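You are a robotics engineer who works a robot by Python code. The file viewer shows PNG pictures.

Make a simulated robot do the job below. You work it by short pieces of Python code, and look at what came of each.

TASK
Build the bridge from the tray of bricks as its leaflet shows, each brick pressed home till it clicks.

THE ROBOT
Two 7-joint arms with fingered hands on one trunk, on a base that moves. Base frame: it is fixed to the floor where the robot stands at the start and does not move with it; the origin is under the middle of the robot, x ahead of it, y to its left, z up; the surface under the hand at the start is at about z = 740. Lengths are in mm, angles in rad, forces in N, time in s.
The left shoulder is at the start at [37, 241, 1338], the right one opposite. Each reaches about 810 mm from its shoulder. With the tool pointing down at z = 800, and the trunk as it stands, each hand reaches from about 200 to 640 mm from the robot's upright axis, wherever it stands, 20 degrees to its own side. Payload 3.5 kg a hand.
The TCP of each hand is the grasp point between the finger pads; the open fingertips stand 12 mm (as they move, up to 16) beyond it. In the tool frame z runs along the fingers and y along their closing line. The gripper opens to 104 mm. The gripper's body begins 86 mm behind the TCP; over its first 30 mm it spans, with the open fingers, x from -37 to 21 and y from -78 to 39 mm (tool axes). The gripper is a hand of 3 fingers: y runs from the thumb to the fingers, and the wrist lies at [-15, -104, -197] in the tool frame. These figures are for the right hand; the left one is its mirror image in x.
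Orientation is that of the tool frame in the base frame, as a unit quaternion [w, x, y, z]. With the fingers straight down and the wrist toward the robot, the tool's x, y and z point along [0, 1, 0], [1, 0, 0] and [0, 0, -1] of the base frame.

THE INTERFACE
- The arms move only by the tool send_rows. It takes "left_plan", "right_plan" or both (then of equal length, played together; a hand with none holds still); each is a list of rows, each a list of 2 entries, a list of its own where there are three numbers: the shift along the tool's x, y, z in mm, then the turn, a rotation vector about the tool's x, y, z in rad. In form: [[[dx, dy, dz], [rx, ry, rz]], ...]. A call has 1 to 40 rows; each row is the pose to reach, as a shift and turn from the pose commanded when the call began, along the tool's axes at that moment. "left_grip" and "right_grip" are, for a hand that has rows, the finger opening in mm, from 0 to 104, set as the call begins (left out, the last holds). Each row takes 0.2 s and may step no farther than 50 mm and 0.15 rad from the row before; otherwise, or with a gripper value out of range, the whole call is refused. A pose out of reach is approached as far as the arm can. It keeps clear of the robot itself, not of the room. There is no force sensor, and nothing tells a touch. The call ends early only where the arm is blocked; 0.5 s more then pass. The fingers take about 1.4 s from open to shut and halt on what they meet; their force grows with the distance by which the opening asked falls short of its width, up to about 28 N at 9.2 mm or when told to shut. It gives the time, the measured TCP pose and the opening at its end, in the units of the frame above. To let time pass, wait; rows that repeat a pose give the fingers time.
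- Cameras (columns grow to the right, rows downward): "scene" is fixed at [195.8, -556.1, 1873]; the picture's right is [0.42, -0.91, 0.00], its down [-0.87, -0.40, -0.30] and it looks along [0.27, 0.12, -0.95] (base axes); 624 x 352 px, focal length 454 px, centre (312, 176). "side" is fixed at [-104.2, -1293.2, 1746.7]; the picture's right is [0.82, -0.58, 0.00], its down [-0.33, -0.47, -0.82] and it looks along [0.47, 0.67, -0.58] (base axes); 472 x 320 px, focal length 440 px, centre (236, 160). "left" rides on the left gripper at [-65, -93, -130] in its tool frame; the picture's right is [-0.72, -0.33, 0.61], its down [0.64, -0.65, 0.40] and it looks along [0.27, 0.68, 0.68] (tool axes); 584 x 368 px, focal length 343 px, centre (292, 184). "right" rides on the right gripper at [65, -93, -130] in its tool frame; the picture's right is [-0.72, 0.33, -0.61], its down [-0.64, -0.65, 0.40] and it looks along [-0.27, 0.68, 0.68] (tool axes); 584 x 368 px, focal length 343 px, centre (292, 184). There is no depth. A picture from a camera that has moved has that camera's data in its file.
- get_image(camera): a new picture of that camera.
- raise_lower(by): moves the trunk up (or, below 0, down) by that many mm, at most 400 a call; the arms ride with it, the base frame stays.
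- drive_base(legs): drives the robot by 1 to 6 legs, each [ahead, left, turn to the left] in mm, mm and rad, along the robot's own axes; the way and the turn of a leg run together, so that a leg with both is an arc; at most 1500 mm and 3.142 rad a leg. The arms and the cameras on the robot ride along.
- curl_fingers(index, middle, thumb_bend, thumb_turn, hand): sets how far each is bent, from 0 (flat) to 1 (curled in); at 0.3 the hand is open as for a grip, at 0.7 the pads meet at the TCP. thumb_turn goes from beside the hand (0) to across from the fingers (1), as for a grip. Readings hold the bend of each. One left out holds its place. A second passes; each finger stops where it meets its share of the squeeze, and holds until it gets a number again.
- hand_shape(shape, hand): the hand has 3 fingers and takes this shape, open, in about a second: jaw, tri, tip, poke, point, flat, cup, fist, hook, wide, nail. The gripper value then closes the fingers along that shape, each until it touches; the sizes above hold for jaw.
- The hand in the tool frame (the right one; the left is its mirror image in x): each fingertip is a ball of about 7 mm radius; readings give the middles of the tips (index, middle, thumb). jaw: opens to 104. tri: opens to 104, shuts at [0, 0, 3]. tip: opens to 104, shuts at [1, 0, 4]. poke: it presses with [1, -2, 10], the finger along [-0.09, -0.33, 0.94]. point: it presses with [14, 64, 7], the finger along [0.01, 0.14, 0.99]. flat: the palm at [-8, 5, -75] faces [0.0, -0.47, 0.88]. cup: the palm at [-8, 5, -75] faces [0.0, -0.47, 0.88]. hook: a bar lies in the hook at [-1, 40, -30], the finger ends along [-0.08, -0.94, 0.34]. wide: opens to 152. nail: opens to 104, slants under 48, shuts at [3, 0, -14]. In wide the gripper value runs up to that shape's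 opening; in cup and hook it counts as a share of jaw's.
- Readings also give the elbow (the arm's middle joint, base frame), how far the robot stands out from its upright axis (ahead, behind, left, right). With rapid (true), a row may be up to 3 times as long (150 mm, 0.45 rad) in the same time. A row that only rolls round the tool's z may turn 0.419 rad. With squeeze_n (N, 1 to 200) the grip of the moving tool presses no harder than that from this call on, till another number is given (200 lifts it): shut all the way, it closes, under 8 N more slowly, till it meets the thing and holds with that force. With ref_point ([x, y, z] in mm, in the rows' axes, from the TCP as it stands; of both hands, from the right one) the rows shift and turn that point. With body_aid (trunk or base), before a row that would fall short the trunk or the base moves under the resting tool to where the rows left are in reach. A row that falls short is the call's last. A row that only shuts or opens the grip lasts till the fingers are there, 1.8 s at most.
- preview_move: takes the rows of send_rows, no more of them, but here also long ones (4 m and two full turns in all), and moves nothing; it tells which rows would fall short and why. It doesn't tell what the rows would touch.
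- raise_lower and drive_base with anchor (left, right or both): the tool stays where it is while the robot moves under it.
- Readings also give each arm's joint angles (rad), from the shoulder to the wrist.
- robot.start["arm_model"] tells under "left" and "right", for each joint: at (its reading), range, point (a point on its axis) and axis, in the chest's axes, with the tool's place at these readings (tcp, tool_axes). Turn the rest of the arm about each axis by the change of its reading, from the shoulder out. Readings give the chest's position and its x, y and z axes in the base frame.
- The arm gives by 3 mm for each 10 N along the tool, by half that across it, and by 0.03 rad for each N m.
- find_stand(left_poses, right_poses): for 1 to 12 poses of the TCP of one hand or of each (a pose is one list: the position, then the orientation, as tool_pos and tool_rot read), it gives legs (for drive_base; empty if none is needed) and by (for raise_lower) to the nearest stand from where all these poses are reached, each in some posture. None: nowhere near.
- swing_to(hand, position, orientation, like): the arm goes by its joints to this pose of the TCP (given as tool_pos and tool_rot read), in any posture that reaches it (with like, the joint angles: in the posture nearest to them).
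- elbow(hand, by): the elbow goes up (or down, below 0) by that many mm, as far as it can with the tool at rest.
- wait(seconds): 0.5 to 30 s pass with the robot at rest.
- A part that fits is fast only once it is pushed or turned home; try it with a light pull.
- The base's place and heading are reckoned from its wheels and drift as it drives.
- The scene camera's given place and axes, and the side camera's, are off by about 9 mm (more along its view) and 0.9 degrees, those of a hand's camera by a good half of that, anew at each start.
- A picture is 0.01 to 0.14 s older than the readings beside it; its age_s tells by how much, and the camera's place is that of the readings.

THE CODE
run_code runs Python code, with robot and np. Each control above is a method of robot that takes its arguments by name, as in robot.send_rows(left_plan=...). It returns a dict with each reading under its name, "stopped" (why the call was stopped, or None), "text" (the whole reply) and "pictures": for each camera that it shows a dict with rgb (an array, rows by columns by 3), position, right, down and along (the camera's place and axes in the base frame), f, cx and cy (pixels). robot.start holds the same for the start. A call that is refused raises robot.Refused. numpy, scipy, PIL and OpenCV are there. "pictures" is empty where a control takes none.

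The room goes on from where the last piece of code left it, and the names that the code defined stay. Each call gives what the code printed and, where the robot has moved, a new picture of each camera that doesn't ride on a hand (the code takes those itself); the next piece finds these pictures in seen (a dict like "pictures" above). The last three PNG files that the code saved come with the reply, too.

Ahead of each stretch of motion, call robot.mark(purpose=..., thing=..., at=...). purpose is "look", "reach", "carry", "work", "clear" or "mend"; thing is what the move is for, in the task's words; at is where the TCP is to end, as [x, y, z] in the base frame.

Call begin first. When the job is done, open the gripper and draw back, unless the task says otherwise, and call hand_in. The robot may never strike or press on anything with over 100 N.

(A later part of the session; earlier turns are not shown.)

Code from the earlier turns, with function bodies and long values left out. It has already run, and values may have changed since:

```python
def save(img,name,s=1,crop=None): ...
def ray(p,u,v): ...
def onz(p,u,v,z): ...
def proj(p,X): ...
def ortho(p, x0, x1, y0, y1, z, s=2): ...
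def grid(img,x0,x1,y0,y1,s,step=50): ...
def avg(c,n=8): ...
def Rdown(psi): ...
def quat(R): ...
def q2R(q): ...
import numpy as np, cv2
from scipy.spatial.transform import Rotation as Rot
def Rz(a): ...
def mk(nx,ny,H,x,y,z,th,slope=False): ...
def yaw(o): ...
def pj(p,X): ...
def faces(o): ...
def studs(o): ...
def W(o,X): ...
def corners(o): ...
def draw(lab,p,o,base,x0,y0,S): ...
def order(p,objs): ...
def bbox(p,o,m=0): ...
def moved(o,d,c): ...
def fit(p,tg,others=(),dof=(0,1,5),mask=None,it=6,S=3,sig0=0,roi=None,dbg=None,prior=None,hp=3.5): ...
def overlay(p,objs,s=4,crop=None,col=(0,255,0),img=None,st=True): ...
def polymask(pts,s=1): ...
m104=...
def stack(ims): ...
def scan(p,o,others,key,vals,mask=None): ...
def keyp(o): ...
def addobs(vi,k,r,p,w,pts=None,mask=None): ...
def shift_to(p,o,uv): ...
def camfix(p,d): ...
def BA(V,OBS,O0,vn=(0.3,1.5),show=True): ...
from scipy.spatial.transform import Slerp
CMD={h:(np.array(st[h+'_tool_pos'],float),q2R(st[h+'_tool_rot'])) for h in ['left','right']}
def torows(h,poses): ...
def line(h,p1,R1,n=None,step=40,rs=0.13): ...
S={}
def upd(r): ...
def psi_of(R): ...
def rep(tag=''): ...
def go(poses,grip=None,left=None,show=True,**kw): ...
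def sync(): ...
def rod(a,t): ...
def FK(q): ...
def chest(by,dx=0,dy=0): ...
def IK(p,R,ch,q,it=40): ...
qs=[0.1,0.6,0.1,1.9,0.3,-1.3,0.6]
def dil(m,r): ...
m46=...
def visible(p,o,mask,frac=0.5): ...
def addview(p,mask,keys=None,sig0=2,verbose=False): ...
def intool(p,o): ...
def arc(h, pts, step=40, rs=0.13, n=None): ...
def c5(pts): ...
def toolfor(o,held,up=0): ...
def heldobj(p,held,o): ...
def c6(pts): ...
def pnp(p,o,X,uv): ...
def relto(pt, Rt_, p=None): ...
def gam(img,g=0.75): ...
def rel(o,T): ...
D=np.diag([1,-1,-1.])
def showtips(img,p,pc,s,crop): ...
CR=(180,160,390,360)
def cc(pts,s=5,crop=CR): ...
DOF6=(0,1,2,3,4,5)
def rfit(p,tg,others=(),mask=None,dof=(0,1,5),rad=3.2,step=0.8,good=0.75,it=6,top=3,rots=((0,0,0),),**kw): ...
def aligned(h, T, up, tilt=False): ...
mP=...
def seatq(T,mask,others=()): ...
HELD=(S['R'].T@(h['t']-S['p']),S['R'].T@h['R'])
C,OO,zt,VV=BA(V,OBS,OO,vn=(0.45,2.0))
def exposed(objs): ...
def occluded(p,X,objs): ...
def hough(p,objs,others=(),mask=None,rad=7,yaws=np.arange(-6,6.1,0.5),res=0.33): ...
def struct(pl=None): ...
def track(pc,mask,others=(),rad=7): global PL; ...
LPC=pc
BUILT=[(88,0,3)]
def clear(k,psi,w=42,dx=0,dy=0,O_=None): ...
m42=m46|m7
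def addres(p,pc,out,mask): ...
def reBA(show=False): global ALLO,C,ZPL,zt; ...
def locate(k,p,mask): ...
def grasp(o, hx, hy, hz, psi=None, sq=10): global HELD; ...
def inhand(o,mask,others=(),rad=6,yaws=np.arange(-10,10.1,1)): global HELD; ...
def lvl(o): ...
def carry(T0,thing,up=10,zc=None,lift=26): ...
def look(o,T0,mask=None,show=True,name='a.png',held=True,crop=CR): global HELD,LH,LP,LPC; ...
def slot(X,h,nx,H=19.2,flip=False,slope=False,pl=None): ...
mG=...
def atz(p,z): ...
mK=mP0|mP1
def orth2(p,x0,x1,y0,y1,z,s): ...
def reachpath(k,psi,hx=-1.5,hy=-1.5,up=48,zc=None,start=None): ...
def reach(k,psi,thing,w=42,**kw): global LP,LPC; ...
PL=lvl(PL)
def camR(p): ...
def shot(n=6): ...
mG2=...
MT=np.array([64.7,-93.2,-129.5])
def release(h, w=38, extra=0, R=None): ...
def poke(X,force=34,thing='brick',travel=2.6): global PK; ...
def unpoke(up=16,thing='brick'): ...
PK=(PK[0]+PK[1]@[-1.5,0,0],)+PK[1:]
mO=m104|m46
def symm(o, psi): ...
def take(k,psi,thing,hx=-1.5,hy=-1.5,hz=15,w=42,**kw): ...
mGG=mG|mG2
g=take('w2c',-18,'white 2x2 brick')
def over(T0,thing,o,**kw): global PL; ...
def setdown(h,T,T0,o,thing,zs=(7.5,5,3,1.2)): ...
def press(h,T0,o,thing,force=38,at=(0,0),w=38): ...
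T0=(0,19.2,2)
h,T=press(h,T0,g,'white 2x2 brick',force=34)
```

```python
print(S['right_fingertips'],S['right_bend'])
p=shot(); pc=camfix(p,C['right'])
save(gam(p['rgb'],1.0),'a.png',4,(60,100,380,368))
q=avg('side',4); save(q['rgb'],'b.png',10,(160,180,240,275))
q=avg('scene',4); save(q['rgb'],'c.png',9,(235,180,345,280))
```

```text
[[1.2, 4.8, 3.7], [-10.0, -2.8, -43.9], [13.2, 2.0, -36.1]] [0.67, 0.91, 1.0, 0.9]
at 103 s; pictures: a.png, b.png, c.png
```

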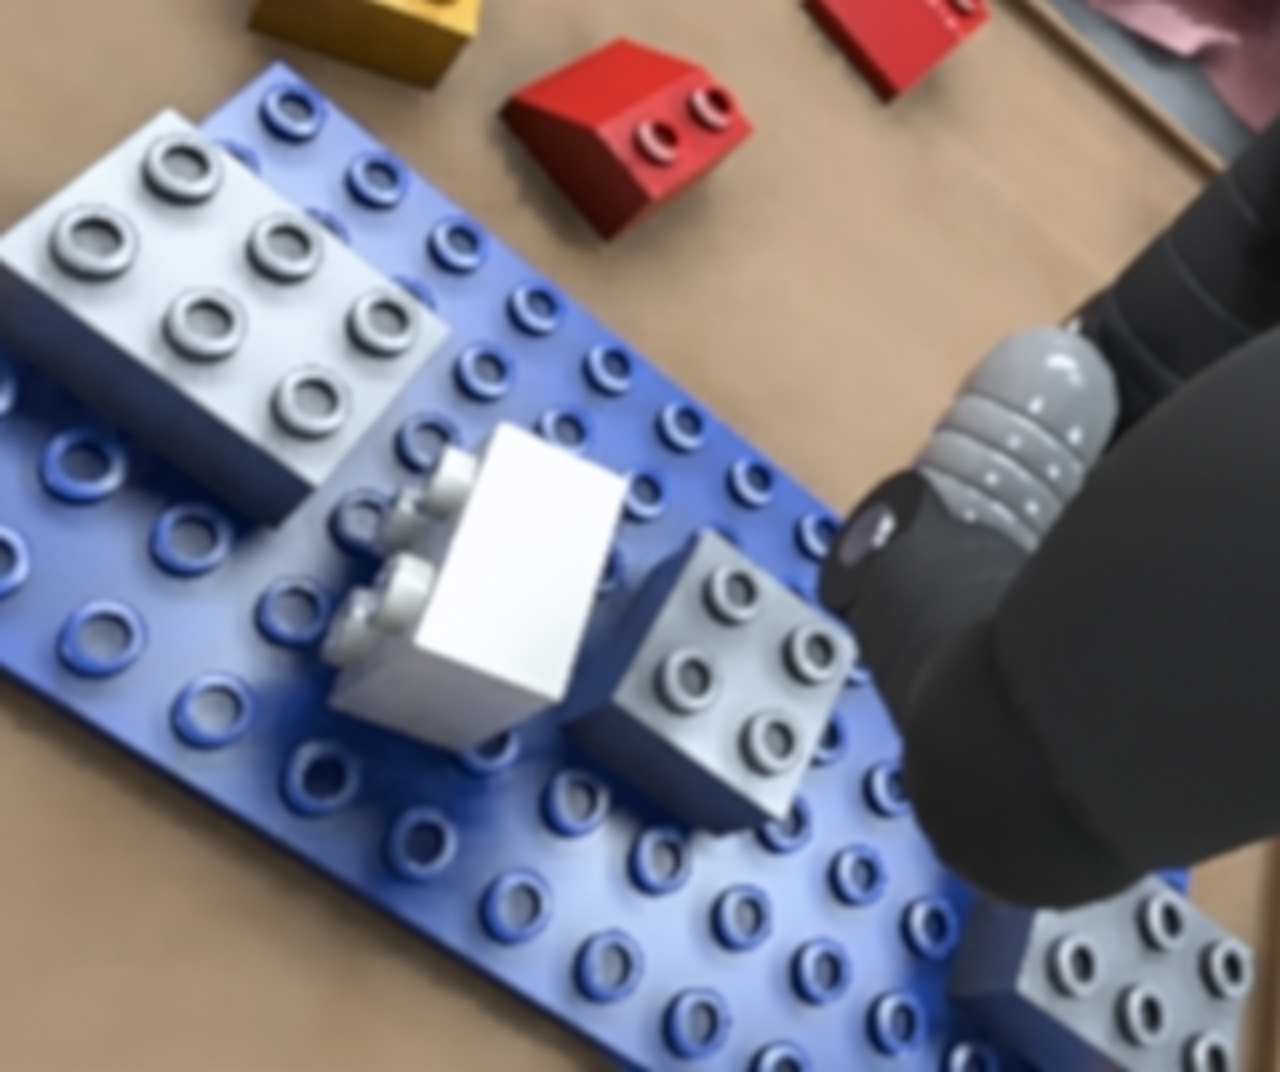

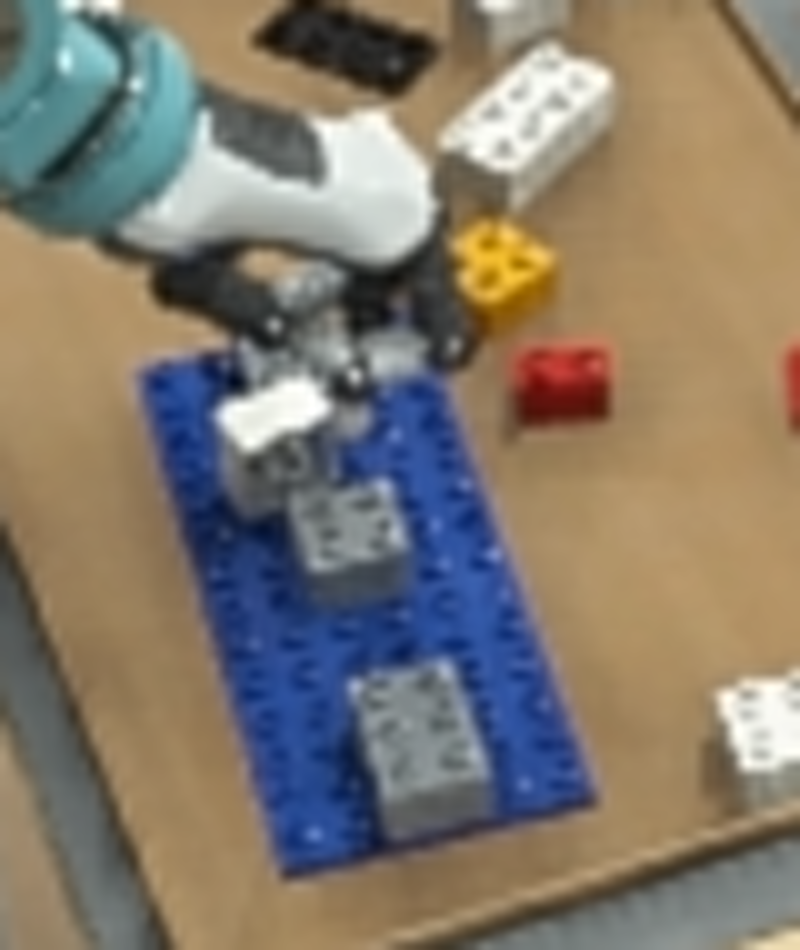

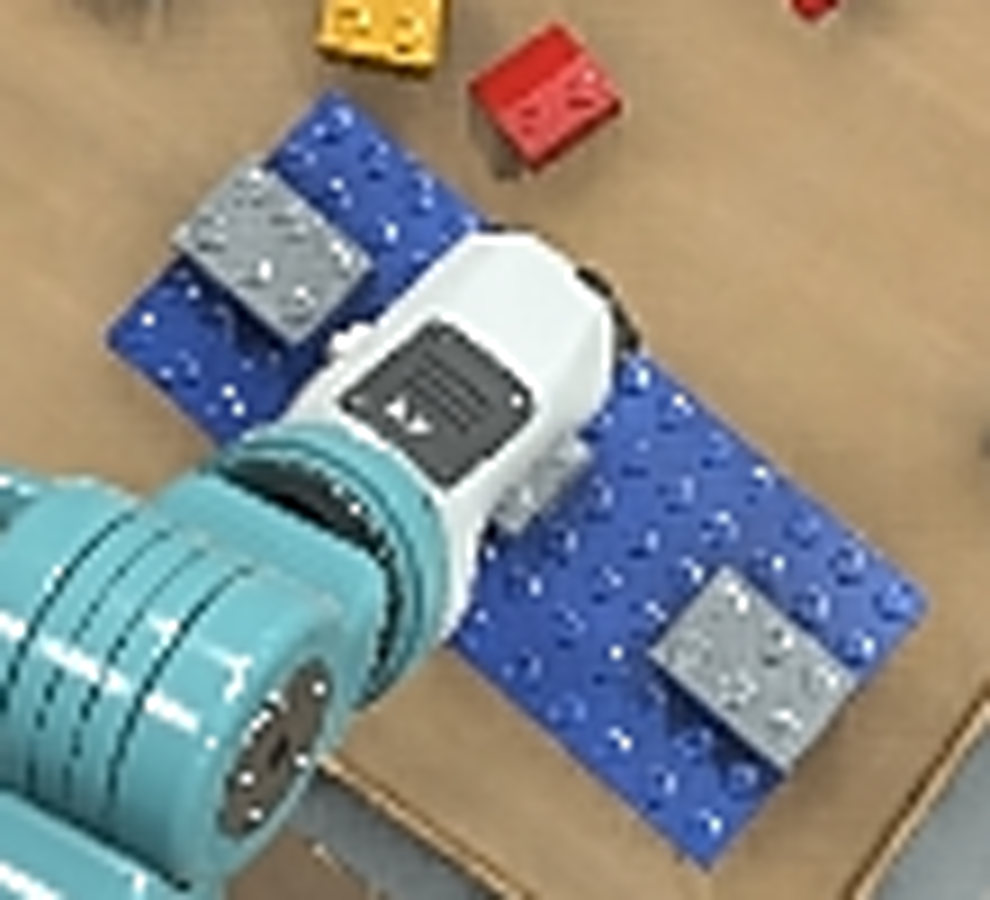

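```python
Xp=PL['R'][:,0]; Zw=np.array([0,0,1.])
f0=dict(nx=2,ny=2,H=19.2,slope=False,R=np.stack([Zw,np.cross(Xp,Zw),Xp],1),t=W(PL,[30,10,6.4+4+16]))
b=15.85
X=np.array([[b,b,19.2],[b,b,0],[b,-b,0],[b,-b,19.2],[-b,-b,19.2],[-b,-b,0]]); uv=np.array([(497,424),(631,477),(556,698),(414,641),(331,705),(458,750)])/4+[60,100]
f1=pnp(pc,f0,X,uv)
track(pc,mK,[f1])
r=fit(pc,f1,struct(),mask=mK,dof=DOF6,it=8); F=r['o']; print(r['q'],r['sd'])
print('centre in plate',(PL['R'].T@(W(F,[0,0,9.6])-PL['t'])).round(1)); print((PL['R'].T@F['R']).round(3)); print((W(F,corners(F))[:,2]-PL['t'][2]-6.4).round(1))
save(overlay(pc,[F],4,(100,160,300,330)),'a.png')
def ingrip(lean):
    # tool axes in the brick's frame when the upright brick is held with the hand leaning right by 'lean'
    return Rot.from_rotvec([0,-np.radians(lean),0]).as_matrix()@D
# choose labels so that the upright brick has X to the left, Y toward the robot
Fu=dict(F); Fu['R']=F['R']@Rz(180)
for lean in [38,45]:
    Rg=Fu['R']@ingrip(lean); print(lean,Rg.round(2))
    cg=W(Fu,[0,0,9.6]); tg=cg-Rg@[-2.2,-2,4]
    Tt=lvl(slot(0,19.2,2)); Rp=Tt['R']@ingrip(lean); tp=W(Tt,[0,0,9.6])-Rp@[-2.2,-2,4]
    print(tg,tp,'cam',tg+Rg@MT,'wrist',tg+Rg@[-15,-104,-197])
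    path=arc('right',[(tg-Rg[:,2]*45+[0,0,10],Rg),(tg,Rg)])
    print(robot.preview_move(right_plan=torows('right',path))['text'].split('\n')[0])
    path=arc('right',[(tg-Rg[:,2]*45+[0,0,10],Rg),(tg,Rg),(tg+[0,0,45],Rg),(tp+[0,0,20],Rp),(tp,Rp)])
    print(len(path),robot.preview_move(right_plan=torows('right',path))['text'].split('\n')[0])
    print(IK(tg,Rg,chest(-145),qs),IK(tp,Rp,chest(-145),qs))
```

```text
pnp rms 0.6530959428013563
plate hough 0.45 (np.float64(0.0), np.float64(0.0), -0.5, 46) q 0.72 [ 354.7 -419.1  747. ] 72.82 [0.01  0.001 1.   ]
0.784697816534738 [0.04887423 0.04095188 0.09684901 0.03691169 0.03042385 0.02540411]
centre in plate [39.9 15.  27.3]
[[ 0.028  0.23   0.973]
 [ 0.011 -0.973  0.23 ]
 [ 1.     0.004 -0.019]]
[ 5.5  5.3  5.6  5.5 37.2 37.  37.3 37.2]
38 [[ 0.04  1.   -0.05]
 [ 0.6  -0.07 -0.8 ]
 [-0.79  0.01 -0.61]]
[ 354.4618738  -372.50957791  775.4160515 ] [ 356.37676393 -420.6480467   786.70477631] cam [ 270.94499284 -224.08368901  802.36653734] wrist [ 260.01687453 -217.11764195  906.60915699]
every row is in reach
25 every row is in reach
(array([ 1.52917223,  0.93110937, -2.46454585,  0.15957305,  1.12706618,
       -0.06338931,  0.35749731]), -1, 4, array([ 253.34472704, -481.67088672, 1144.06315697])) (array([ 0.46933798,  0.23859527,  0.41519566,  0.30052835,  1.85938325,
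       -0.82317794, -1.21442447]), -1, 4, array([ 231.15359417, -346.56505335,  952.12073905]))
45 [[ 0.05  1.   -0.04]
 [ 0.69 -0.07 -0.72]
 [-0.71  0.01 -0.7 ]]
[ 354.45135367 -372.6206613   775.96080368] [ 356.21615146 -421.16755551  786.58234009] cam [ 270.55576947 -228.39713635  820.02521526] wrist [ 258.7677209  -234.1562793   924.10689972]
every row is in reach
24 every row is in reach
(array([ 1.4589952 ,  1.0162813 , -2.21028918,  0.23529491,  1.30442588,
       -0.07900876,  0.04847249]), -1, 4, array([ 251.02048388, -477.00966522, 1118.11768927])) (array([ 0.31119629,  0.23407053,  0.30310642,  0.57909773,  1.91949956,
       -0.78954562, -1.08384045]), -1, 4, array([ 199.68962599, -332.18283764,  928.83967997]))
at 103 s; pictures: scene, side, a.png
```

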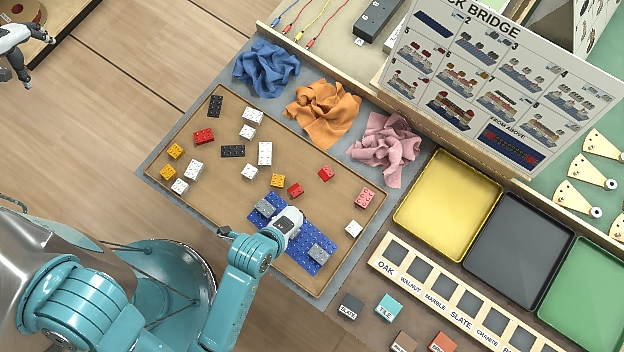

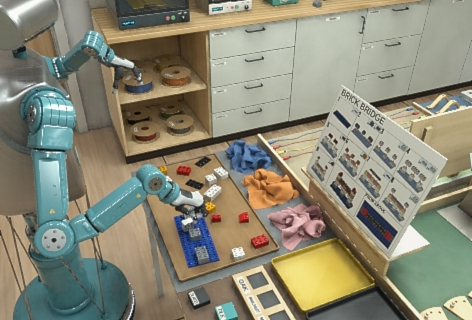

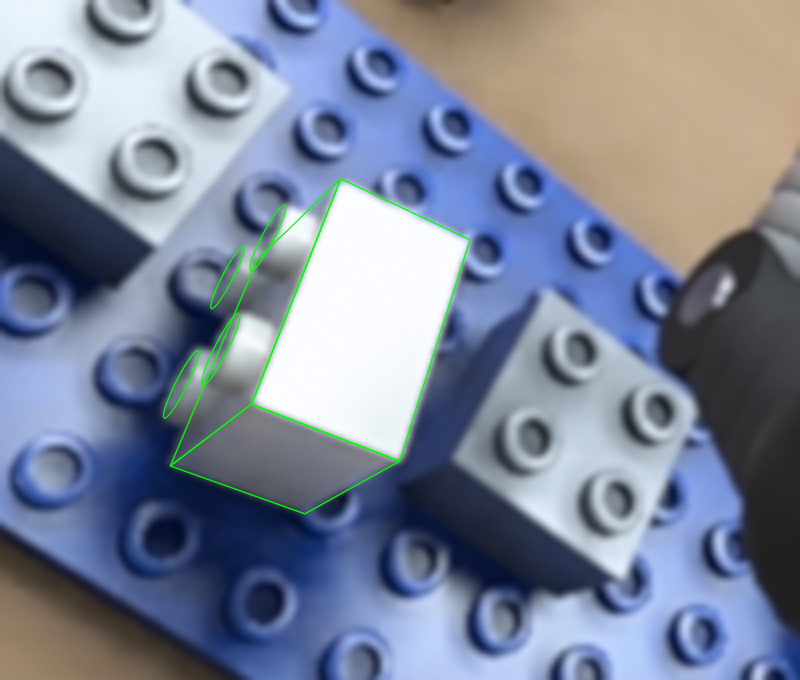

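```python
v=W(F,[0,0,9.6])-pc['position']; Fu['t']=F['t']+v/abs(v[2])*1.2
LEAN=42
def leanpose(Fu,out=0):
    Rg=Fu['R']@ingrip(LEAN); return W(Fu,[-4.5,0,9.8])-Rg@[-2.4,-1.8,4+out],Rg
tg,Rg=leanpose(Fu)
robot.mark(purpose='mend',thing='white 2x2 brick',at=tg.tolist())
r=robot.hand_shape(shape='jaw',hand='right'); upd(r)
p0_,R0_=CMD['right']; sl=Slerp([0,1],Rot.from_matrix([R0_,Rg]))
path=arc('right',[((p0_+leanpose(Fu,36)[0])/2+[0,0,12],sl(0.6).as_matrix()),leanpose(Fu,40),leanpose(Fu,27)])
print(len(path),[ (p.round(0)) for p,R in path])
go(path,grip=46); print(S['right_elbow'],S['right_joint angles'])
p=shot(); pc=camfix(p,C['right'])
r=rfit(pc,Fu,struct(),mask=m42,dof=DOF6,it=7,good=0.72); print(r['q'],r['d'],r['sd']); F2=r['o']
print(intool(p,F2)[0], p['tR'].T@(W(F2,[-4.5,0,9.8])-p['tp']))
save(showtips(gam(overlay(pc,[F2],4,CR)),p,pc,4,np.array(CR)),'a.png')
```

```text
8 [array([ 350., -412.,  821.]), array([ 351., -405.,  822.]), array([ 352., -397.,  823.]), array([ 353., -387.,  823.]), array([ 354., -377.,  822.]), array([ 355., -360.,  819.]), array([ 356., -346.,  812.]), array([ 356., -352.,  797.])]
 t 106.1 stop None p [ 355.9 -350.7  797.5] err [-0.1  1.4  0.7] rot err(mrad) [-1.4  0.3  4.6] psi -3.6 w 45.6 tips [[5.5, 30.3, 3.5], [-11.2, 29.7, 3.6], [-0.9, -30.6, 2.8]]
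[18.6, -343.1, 912.1] [-0.14, 0.389, -0.394, 2.182, -0.759, -1.518, 0.23]
0.6743869806973684 [ 1.00684525 -2.41850255 -1.91005601 -0.12324708 -0.00420655 -0.45124732] [0.10964935 0.22628703 0.07124536 0.0755204  0.04895887 0.07440312]
[-6.31786306 -0.05286898 45.3376194 ] [-3.07491855  0.2244812  35.00945682]
at 106 s; pictures: scene, side, a.png
```

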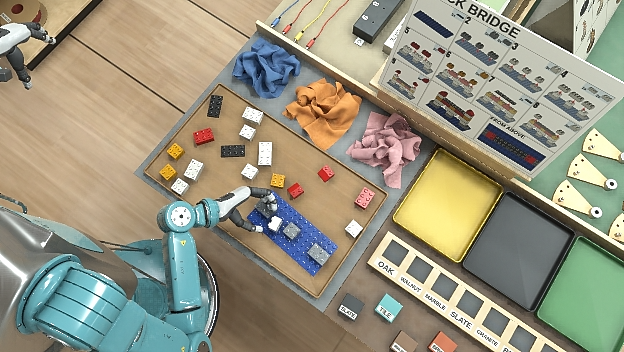

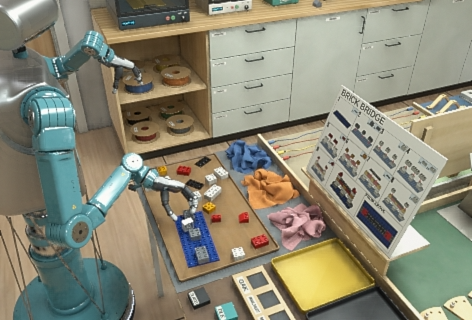

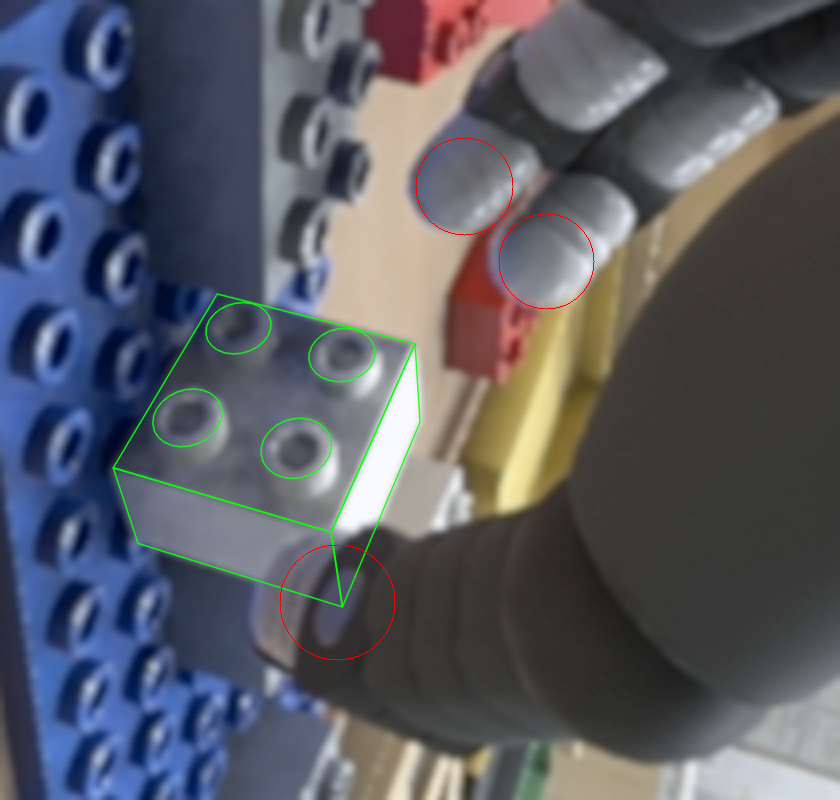

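```python
p0_,R0_=CMD['right']; dv=R0_@[-0.5,1.0,29.5]
go([(p0_+dv*s,R0_) for s in [0.35,0.7,0.93,1]])
go([CMD['right']],grip=0,squeeze_n=10)
p=shot(); pc=camfix(p,C['right'])
r=rfit(pc,Fu,struct(),mask=mGG,dof=DOF6,it=7,good=0.72,rad=4); print(r['q'],r['d'],r['sd']); F3=r['o']; HELD=intool(p,F3)
print(HELD[0], p['tR'].T@(W(F3,[-4.5,0,9.8])-p['tp']), np.degrees(Rot.from_matrix(HELD[1]@ingrip(LEAN)).as_rotvec()))
save(showtips(gam(overlay(pc,[F3],4,CR)),p,pc,4,np.array(CR)),'a.png')
```

```text
t 107.3 stop None p [ 356.3 -374.9  777.7] err [ 0.7 -0.2 -0. ] rot err(mrad) [-0.7  2.3  2.2] psi -3.74 w 45.6 tips [[5.5, 30.3, 3.5], [-11.2, 29.7, 3.6], [-0.9, -30.6, 2.8]]
 t 108.6 stop None p [ 355.1 -371.1  778.6] err [-0.5  3.6  0.9] rot err(mrad) [ 0.4 -1.6  4. ] psi -3.64 w 15.8 tips [[6.4, 11.3, 3.6], [-10.9, 15.4, 3.7], [-0.8, -18.3, 2.9]]
0.19633290894924482 [ 0.85908033 -2.2034381  -0.8744156  -1.23771902 -1.902853   -1.06849648] [0.26959437 0.49418362 0.16520406 0.19533846 0.17624596 0.30458324]
[-7.809314  -4.0003473 16.0831924] [-4.0719797  -3.79279473  5.92180426] [-1.01492481 -3.1208896   6.43397332]
at 109 s; pictures: scene, side, a.png
```

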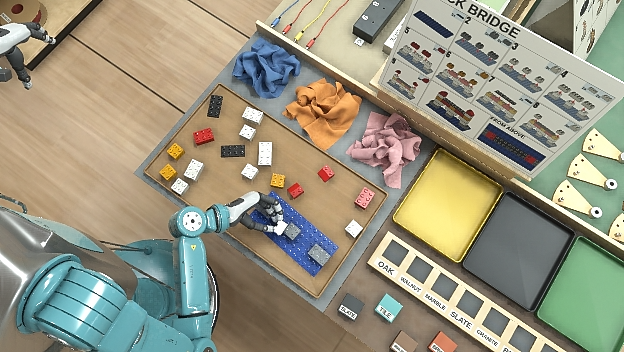

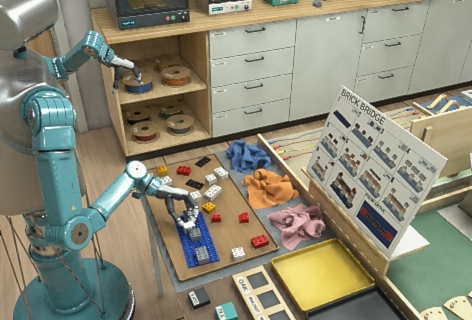

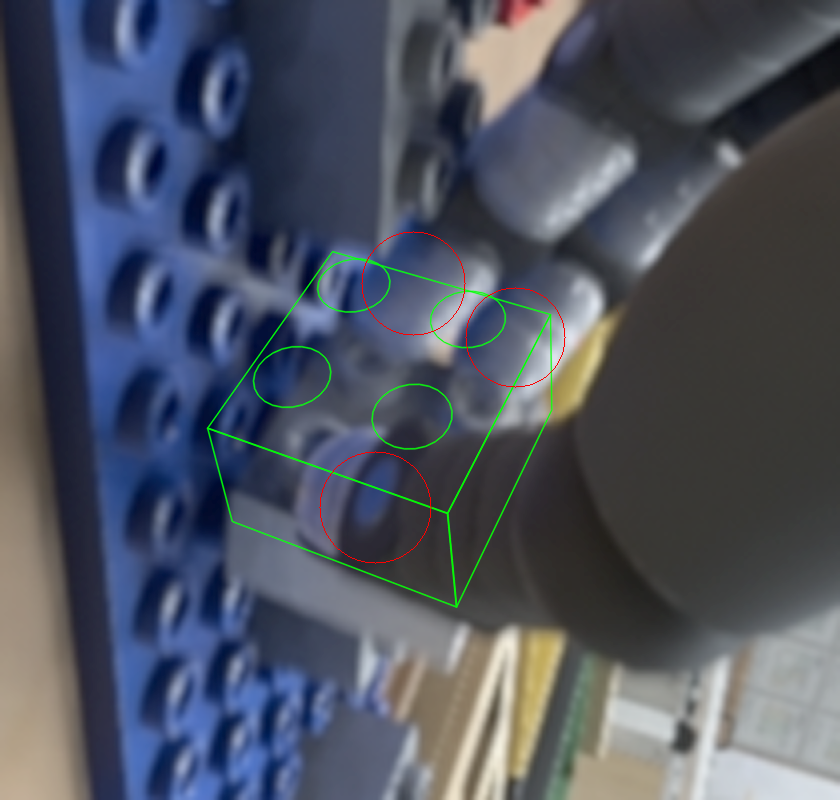

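```python
p=shot(); pc=camfix(p,C['right']); print(p['sd'])
save(gam(p['rgb'],0.65),'a.png',6,(200,190,370,368))
q=avg('side',4); save(q['rgb'],'b.png',14,(165,195,225,260))
q=avg('scene',4); save(q['rgb'],'c.png',14,(250,195,315,255))
```

```text
2.9587382113151404
at 109 s; pictures: a.png, b.png, c.png
```

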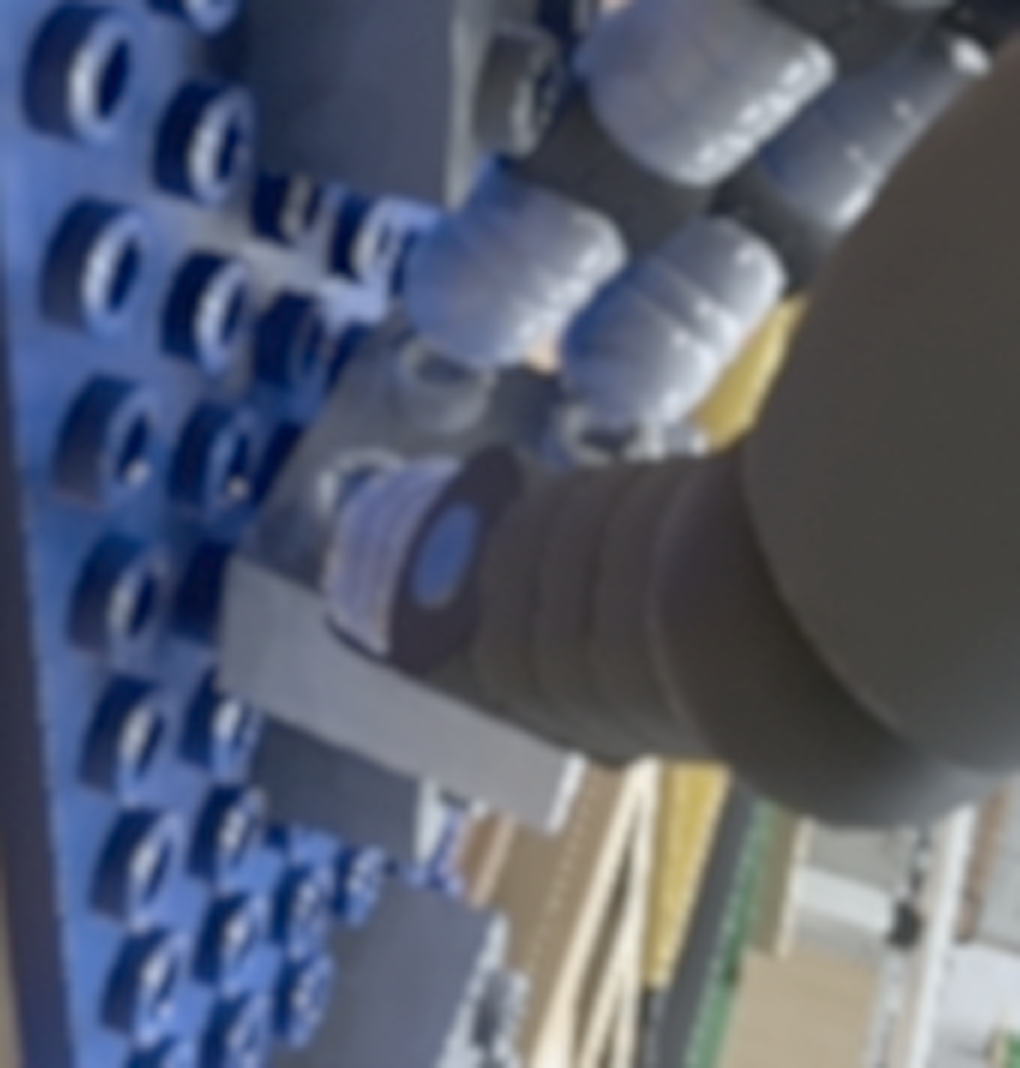

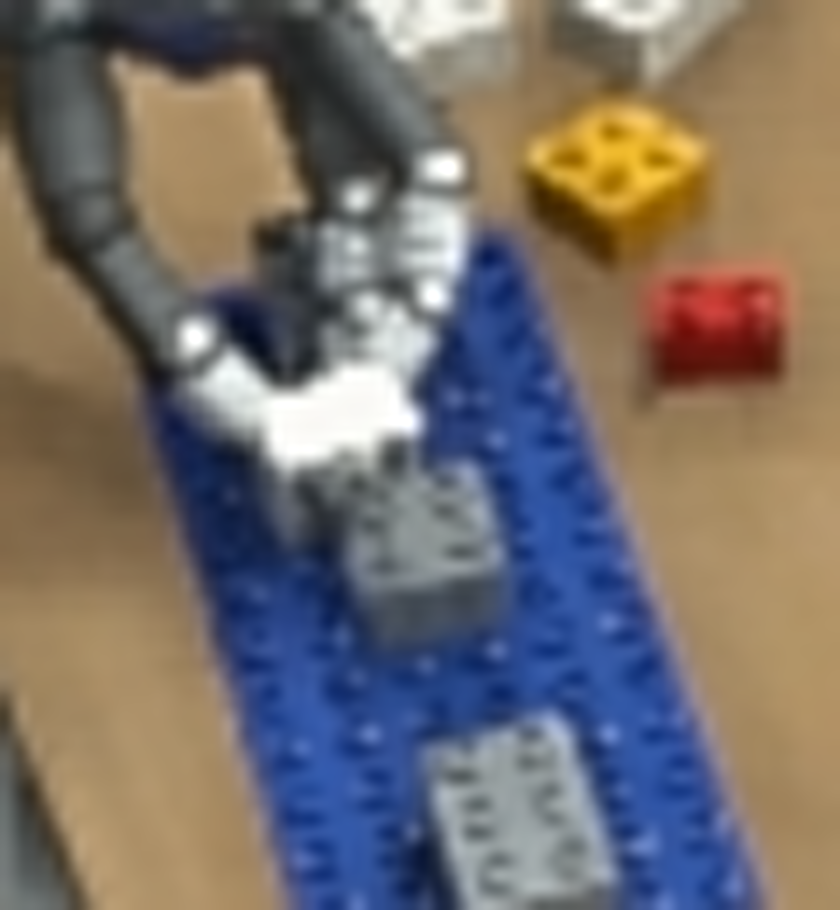

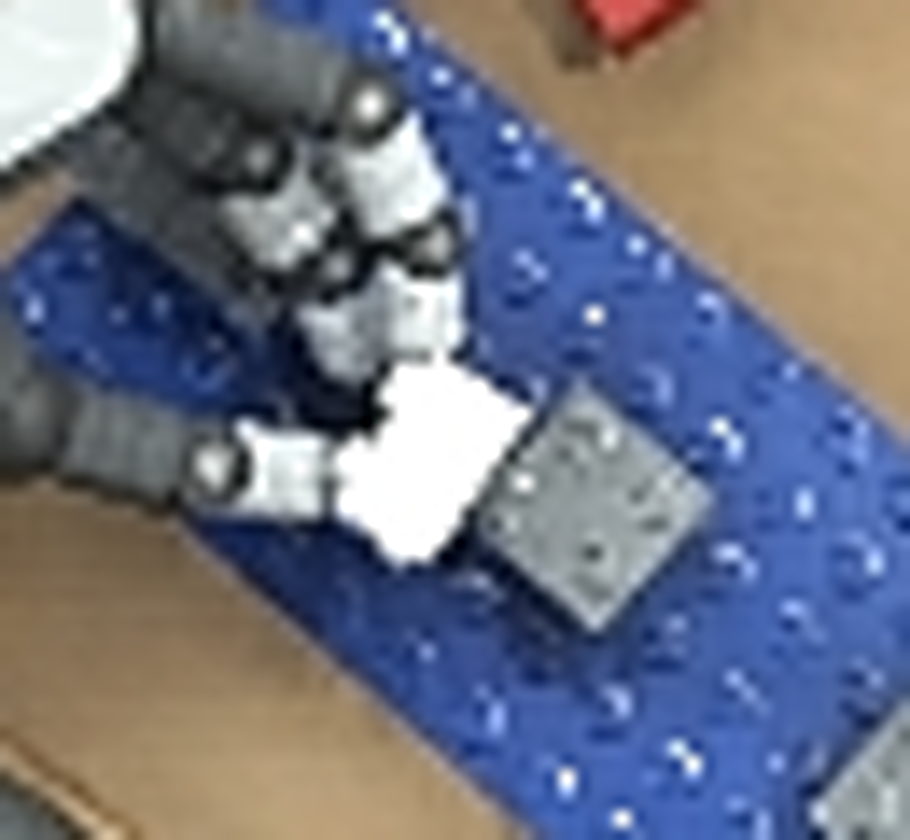

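```python
X=np.array([[b,b,19.2],[b,b,0],[-b,b,0],[8,-8,23.4],[-8,-8,23.4],[8,8,23.4],[b,-b,19.2]]); uv=np.array([(228,560),(220,682),(552,830),(440,378),(605,440),(360,478),(392,312)])/6+[200,190]
f1=pnp(pc,Fu,X,uv); print('centre in plate',(PL['R'].T@(W(f1,[0,0,9.6])-PL['t'])).round(1)); print((PL['R'].T@f1['R']).round(2))
LEAN=30
def leanpose(Fu,out=0):
    Rg=Fu['R']@ingrip(LEAN); return W(Fu,[-4,0,8.3])-Rg@[-2.4,-1.8,4+out],Rg
def onside(o):
    # the same brick standing square on its side on the plate's studs
    z=o['R'][:,2]*[1,1,0]; z/=np.linalg.norm(z); q=dict(o); q['R']=np.stack([-Zw,np.cross(z,-Zw),z],1); c=W(o,[0,0,9.6]); c[2]=zt+6.4+4+15.85; q['t']=c-z*9.6; return q
F4=onside(f1); pre=leanpose(F4,27); print(pre[0],'cam',leanpose(F4)[0]+pre[1]@MT)
p0_,R0_=CMD['right']; sl=Slerp([0,1],Rot.from_matrix([R0_,pre[1]]))
rows=[(p0_-R0_[:,2]*2,R0_),(p0_-R0_[:,2]*8,R0_),((p0_-R0_[:,2]*20)*0.5+0.5*pre[0]+[0,0,2],sl(0.4).as_matrix()),(pre[0]+[0,0,1],sl(0.8).as_matrix()),pre]
print(robot.preview_move(right_plan=torows('right',rows+[leanpose(F4)]))['text'].split('\n')[0])
go(rows,grip=46)
p=shot(); pc=camfix(p,C['right'])
r=rfit(pc,F4,struct(),mask=m42,dof=DOF6,it=7,good=0.66,rad=4,rots=((0,0,0),(0,0,-7),(0,0,7))); print(r['q'],r['d'],r['sd']); F5=r['o']
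print(p['tR'].T@(W(F5,[-4,0,8.3])-p['tp']),W(F5,[0,0,9.6]),F5['R'].round(2))
save(showtips(gam(overlay(pc,[F5],4,CR)),p,pc,4,np.array(CR)),'a.png'); save(gam(overlay(pc,struct(),2)),'b.png')
```

```text
pnp rms 1.0228654167271527
centre in plate [19.8  9.2 25. ]
[[ 0.1  -0.07  0.99]
 [-0.06  1.    0.07]
 [-0.99 -0.06  0.1 ]]
[ 359.46837958 -372.07856662  791.36239912] cam [ 295.95812258 -233.07438961  786.58055549]
every row is in reach
 t 110.2 stop None p [ 358.5 -372.3  791.6] err [-1.  -0.2  0.2] rot err(mrad) [-5.4  1.7  2.4] psi -12.88 w 44.0 tips [[5.4, 29.5, 3.9], [-11.5, 30.3, 4.0], [0.4, -31.4, 3.4]]
0.49074133077042814 [-3.87126094  7.35384434 -2.92702835 -0.59404341 -0.50914466  7.92411118] [0.15031396 0.39393887 0.05964775 0.09282431 0.08253383 0.17832741]
[ 2.74851534 -2.88288662 26.58260436] [ 351.58853369 -390.48507345  771.28955525] [[ 0.03 -0.99 -0.17]
 [-0.02 -0.17  0.99]
 [-1.   -0.03 -0.03]]
at 110 s; pictures: scene, side, a.png, b.png
```

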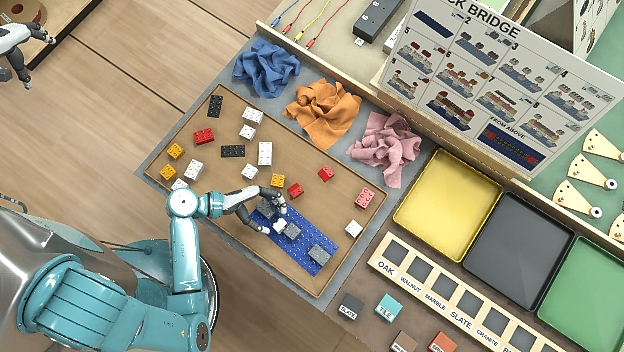

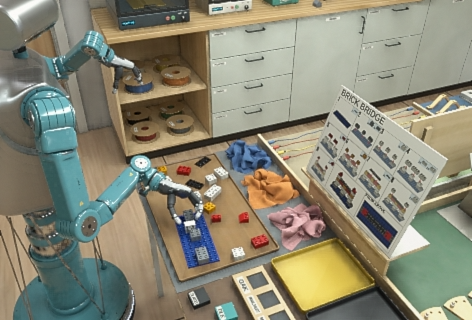

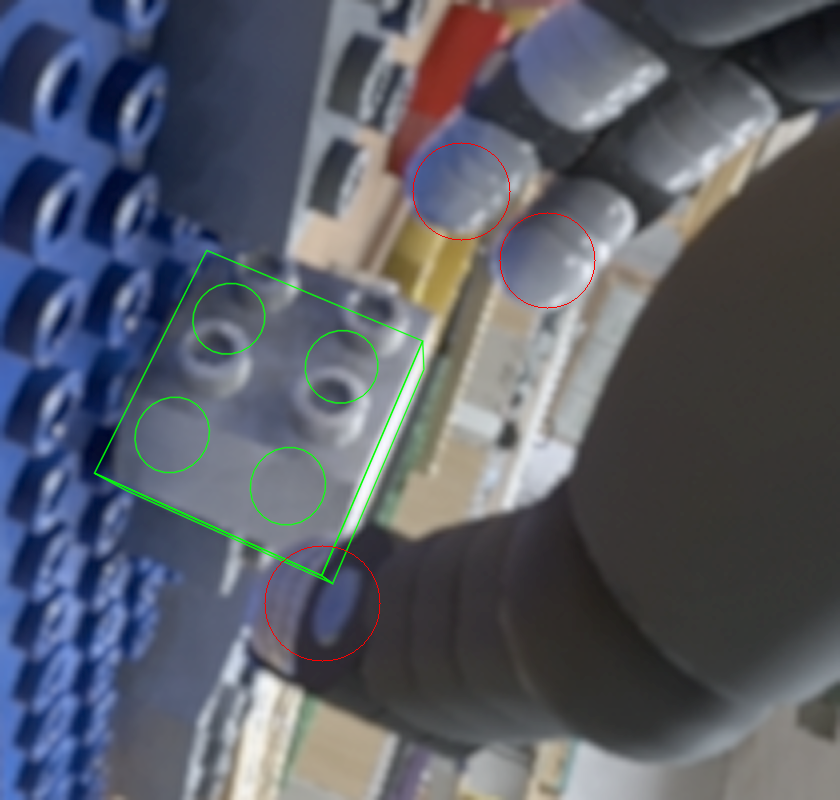

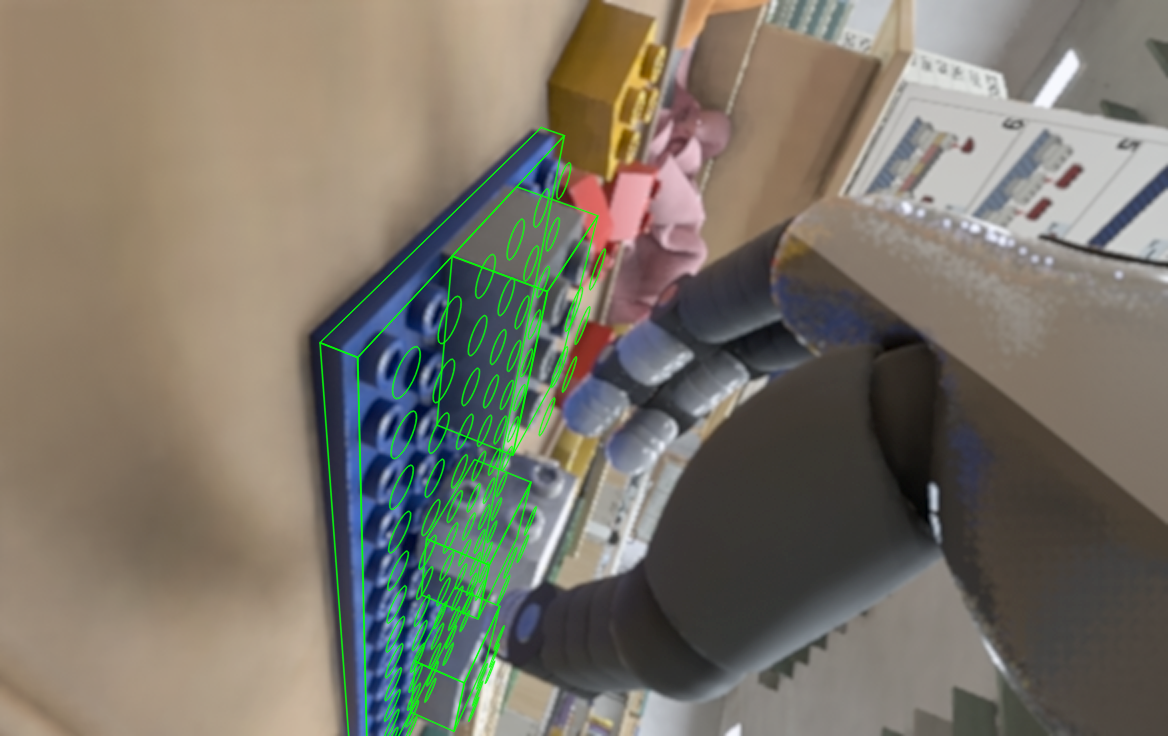

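```python
X=np.array([[8,-8,23.4],[-8,-8,23.4],[8,8,23.4],[-8,8,23.4],[-b,-b,19.2],[b,b,0],[-b,b,19.2]]); uv=np.array([(263,270),(372,303),(215,345),(333,388),(436,315),(110,478),(372,468)])/4+[180,160]
f1=pnp(pc,F4,X,uv)
r=fit(pc,f1,struct(),mask=m42,dof=DOF6,it=10); print(r['q'],r['d'],r['sd']); F5=r['o']
print(p['tR'].T@(W(F5,[-4,0,8.3])-p['tp']),W(F5,[0,0,9.6]),F5['R'].round(2))
r=fit(pc,struct(),[F5],mask=m42,dof=DOF6,it=8,prior=[3,3,1.5,0.12,0.12,1],sig0=1.5); print(r['q'],r['o']['t'],yaw(r['o'])); PLl=r['o']
print('centre in plate',(PLl['R'].T@(W(F5,[0,0,9.6])-PLl['t'])).round(1))
CR3=(190,210,310,320)
save(np.hstack([gam(overlay(pc,[],6,CR3)),gam(overlay(pc,[F5],6,CR3))]),'a.png')
# cross-check in the scene picture
q=avg('scene',4); q['cam']='scene'; qc=camfix(q,C['scene']); save(overlay(qc,[F5]+struct(PLl)[1:],12,(250,195,330,265),st=False),'b.png')
```

```text
pnp rms 0.8588455337358937
0.7074464428323147 [-0.9795745   1.36230641  0.33302891 -0.28491994 -0.556916    1.85149334] [0.07289748 0.19975426 0.03068271 0.04873011 0.0392736  0.07293569]
[ 3.31519706 -0.31699928 25.57634845] [ 354.92493298 -389.89065929  771.33453068] [[ 0.   -0.93  0.36]
 [ 0.    0.36  0.93]
 [-1.   -0.    0.  ]]
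0.22548409525915802 [ 355.08520048 -418.22439026  748.34188371] 73.22535995307626
centre in plate [27.2  8.3 22.8]
at 110 s; pictures: a.png, b.png
```

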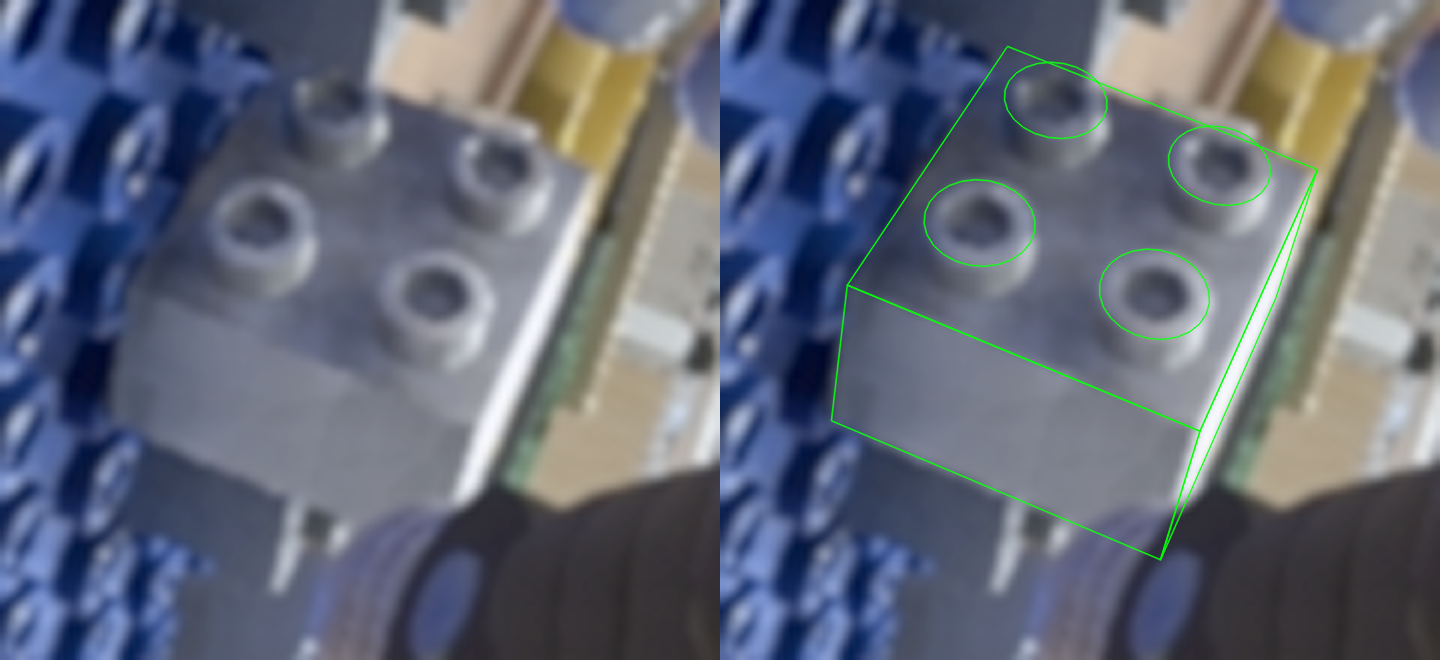

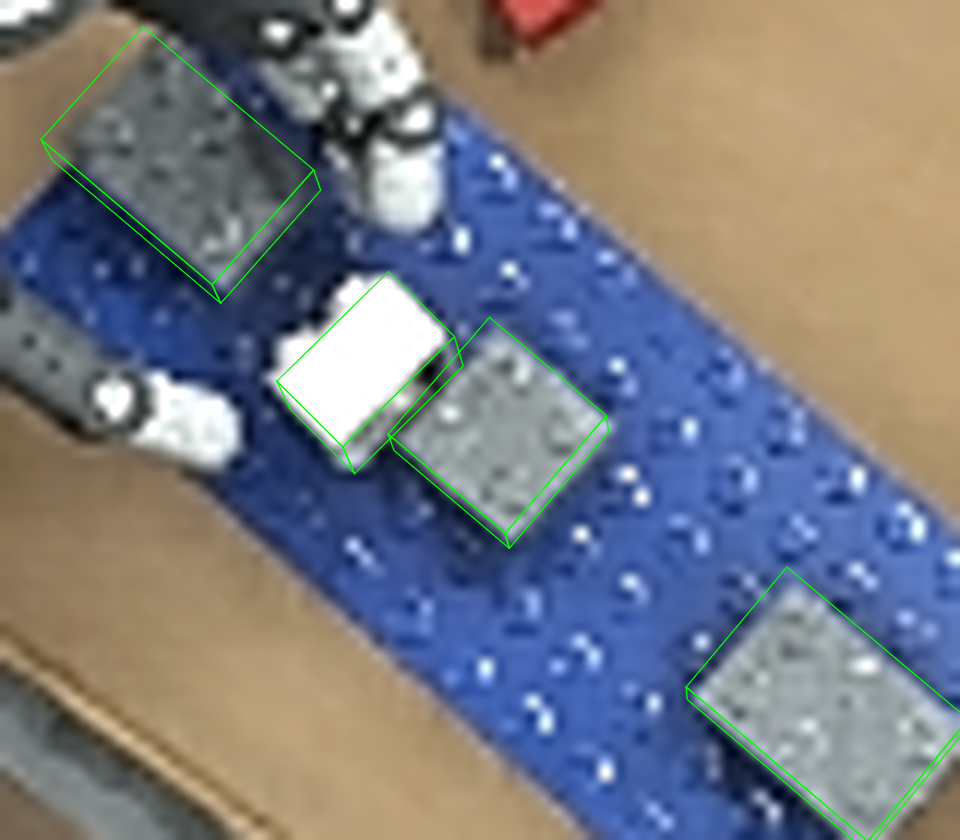

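```python
Rg=F5['R']@ingrip(LEAN); tg=W(F5,[-4.5,0,7.3])-Rg@[-2.4,-1.8,4]
p1_,R1_=relto(tg,Rg); print(p1_,'cam',tg+Rg@MT,np.degrees(Rot.from_matrix(R1_@CMD['right'][1].T).as_rotvec()))
rows=[(p1_-R1_[:,2]*18,Slerp([0,1],Rot.from_matrix([CMD['right'][1],R1_]))(0.6).as_matrix()),(p1_-R1_[:,2]*11,R1_),(p1_-R1_[:,2]*3,R1_),(p1_,R1_)]
go(rows)
p=shot(); pc=camfix(p,C['right'])
r=rfit(pc,F5,struct(),mask=m42,dof=DOF6,it=7,good=0.66,rad=2.4); print(r['q'],r['d']); F6=r['o']
print('tips in brick frame',[(F6['R'].T@(p['tp']+p['tR']@t-F6['t'])).round(1) for t in p['tips']])
save(showtips(gam(overlay(pc,[F6],4,CR)),p,pc,4,np.array(CR)),'a.png')
q=avg('scene',4); save(q['rgb'],'c.png',14,(255,200,315,255))
```

```text
[ 357.64896424 -389.32754337  776.2578492 ] cam [ 322.89057106 -219.90922572  784.59624076] [ 0.4224167  -0.26570275 -8.54500195]
 t 111.5 stop None p [ 358.  -389.   776.5] err [0.4 0.3 0.2] rot err(mrad) [-2.8 -3.6  1.4] psi -21.49 w 44.0 tips [[5.4, 29.5, 3.9], [-11.5, 30.3, 4.0], [0.4, -31.4, 3.4]]
0.5507812743871316 [-0.00814008 -0.32747669  1.61351713  0.16032175 -0.0993725  -0.33139795]
tips in brick frame [array([  2.7, -32.1,  10.9]), array([-12. , -33. ,   2.4]), array([-1.9, 28.8,  8. ])]
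at 111 s; pictures: scene, side, a.png, c.png
```

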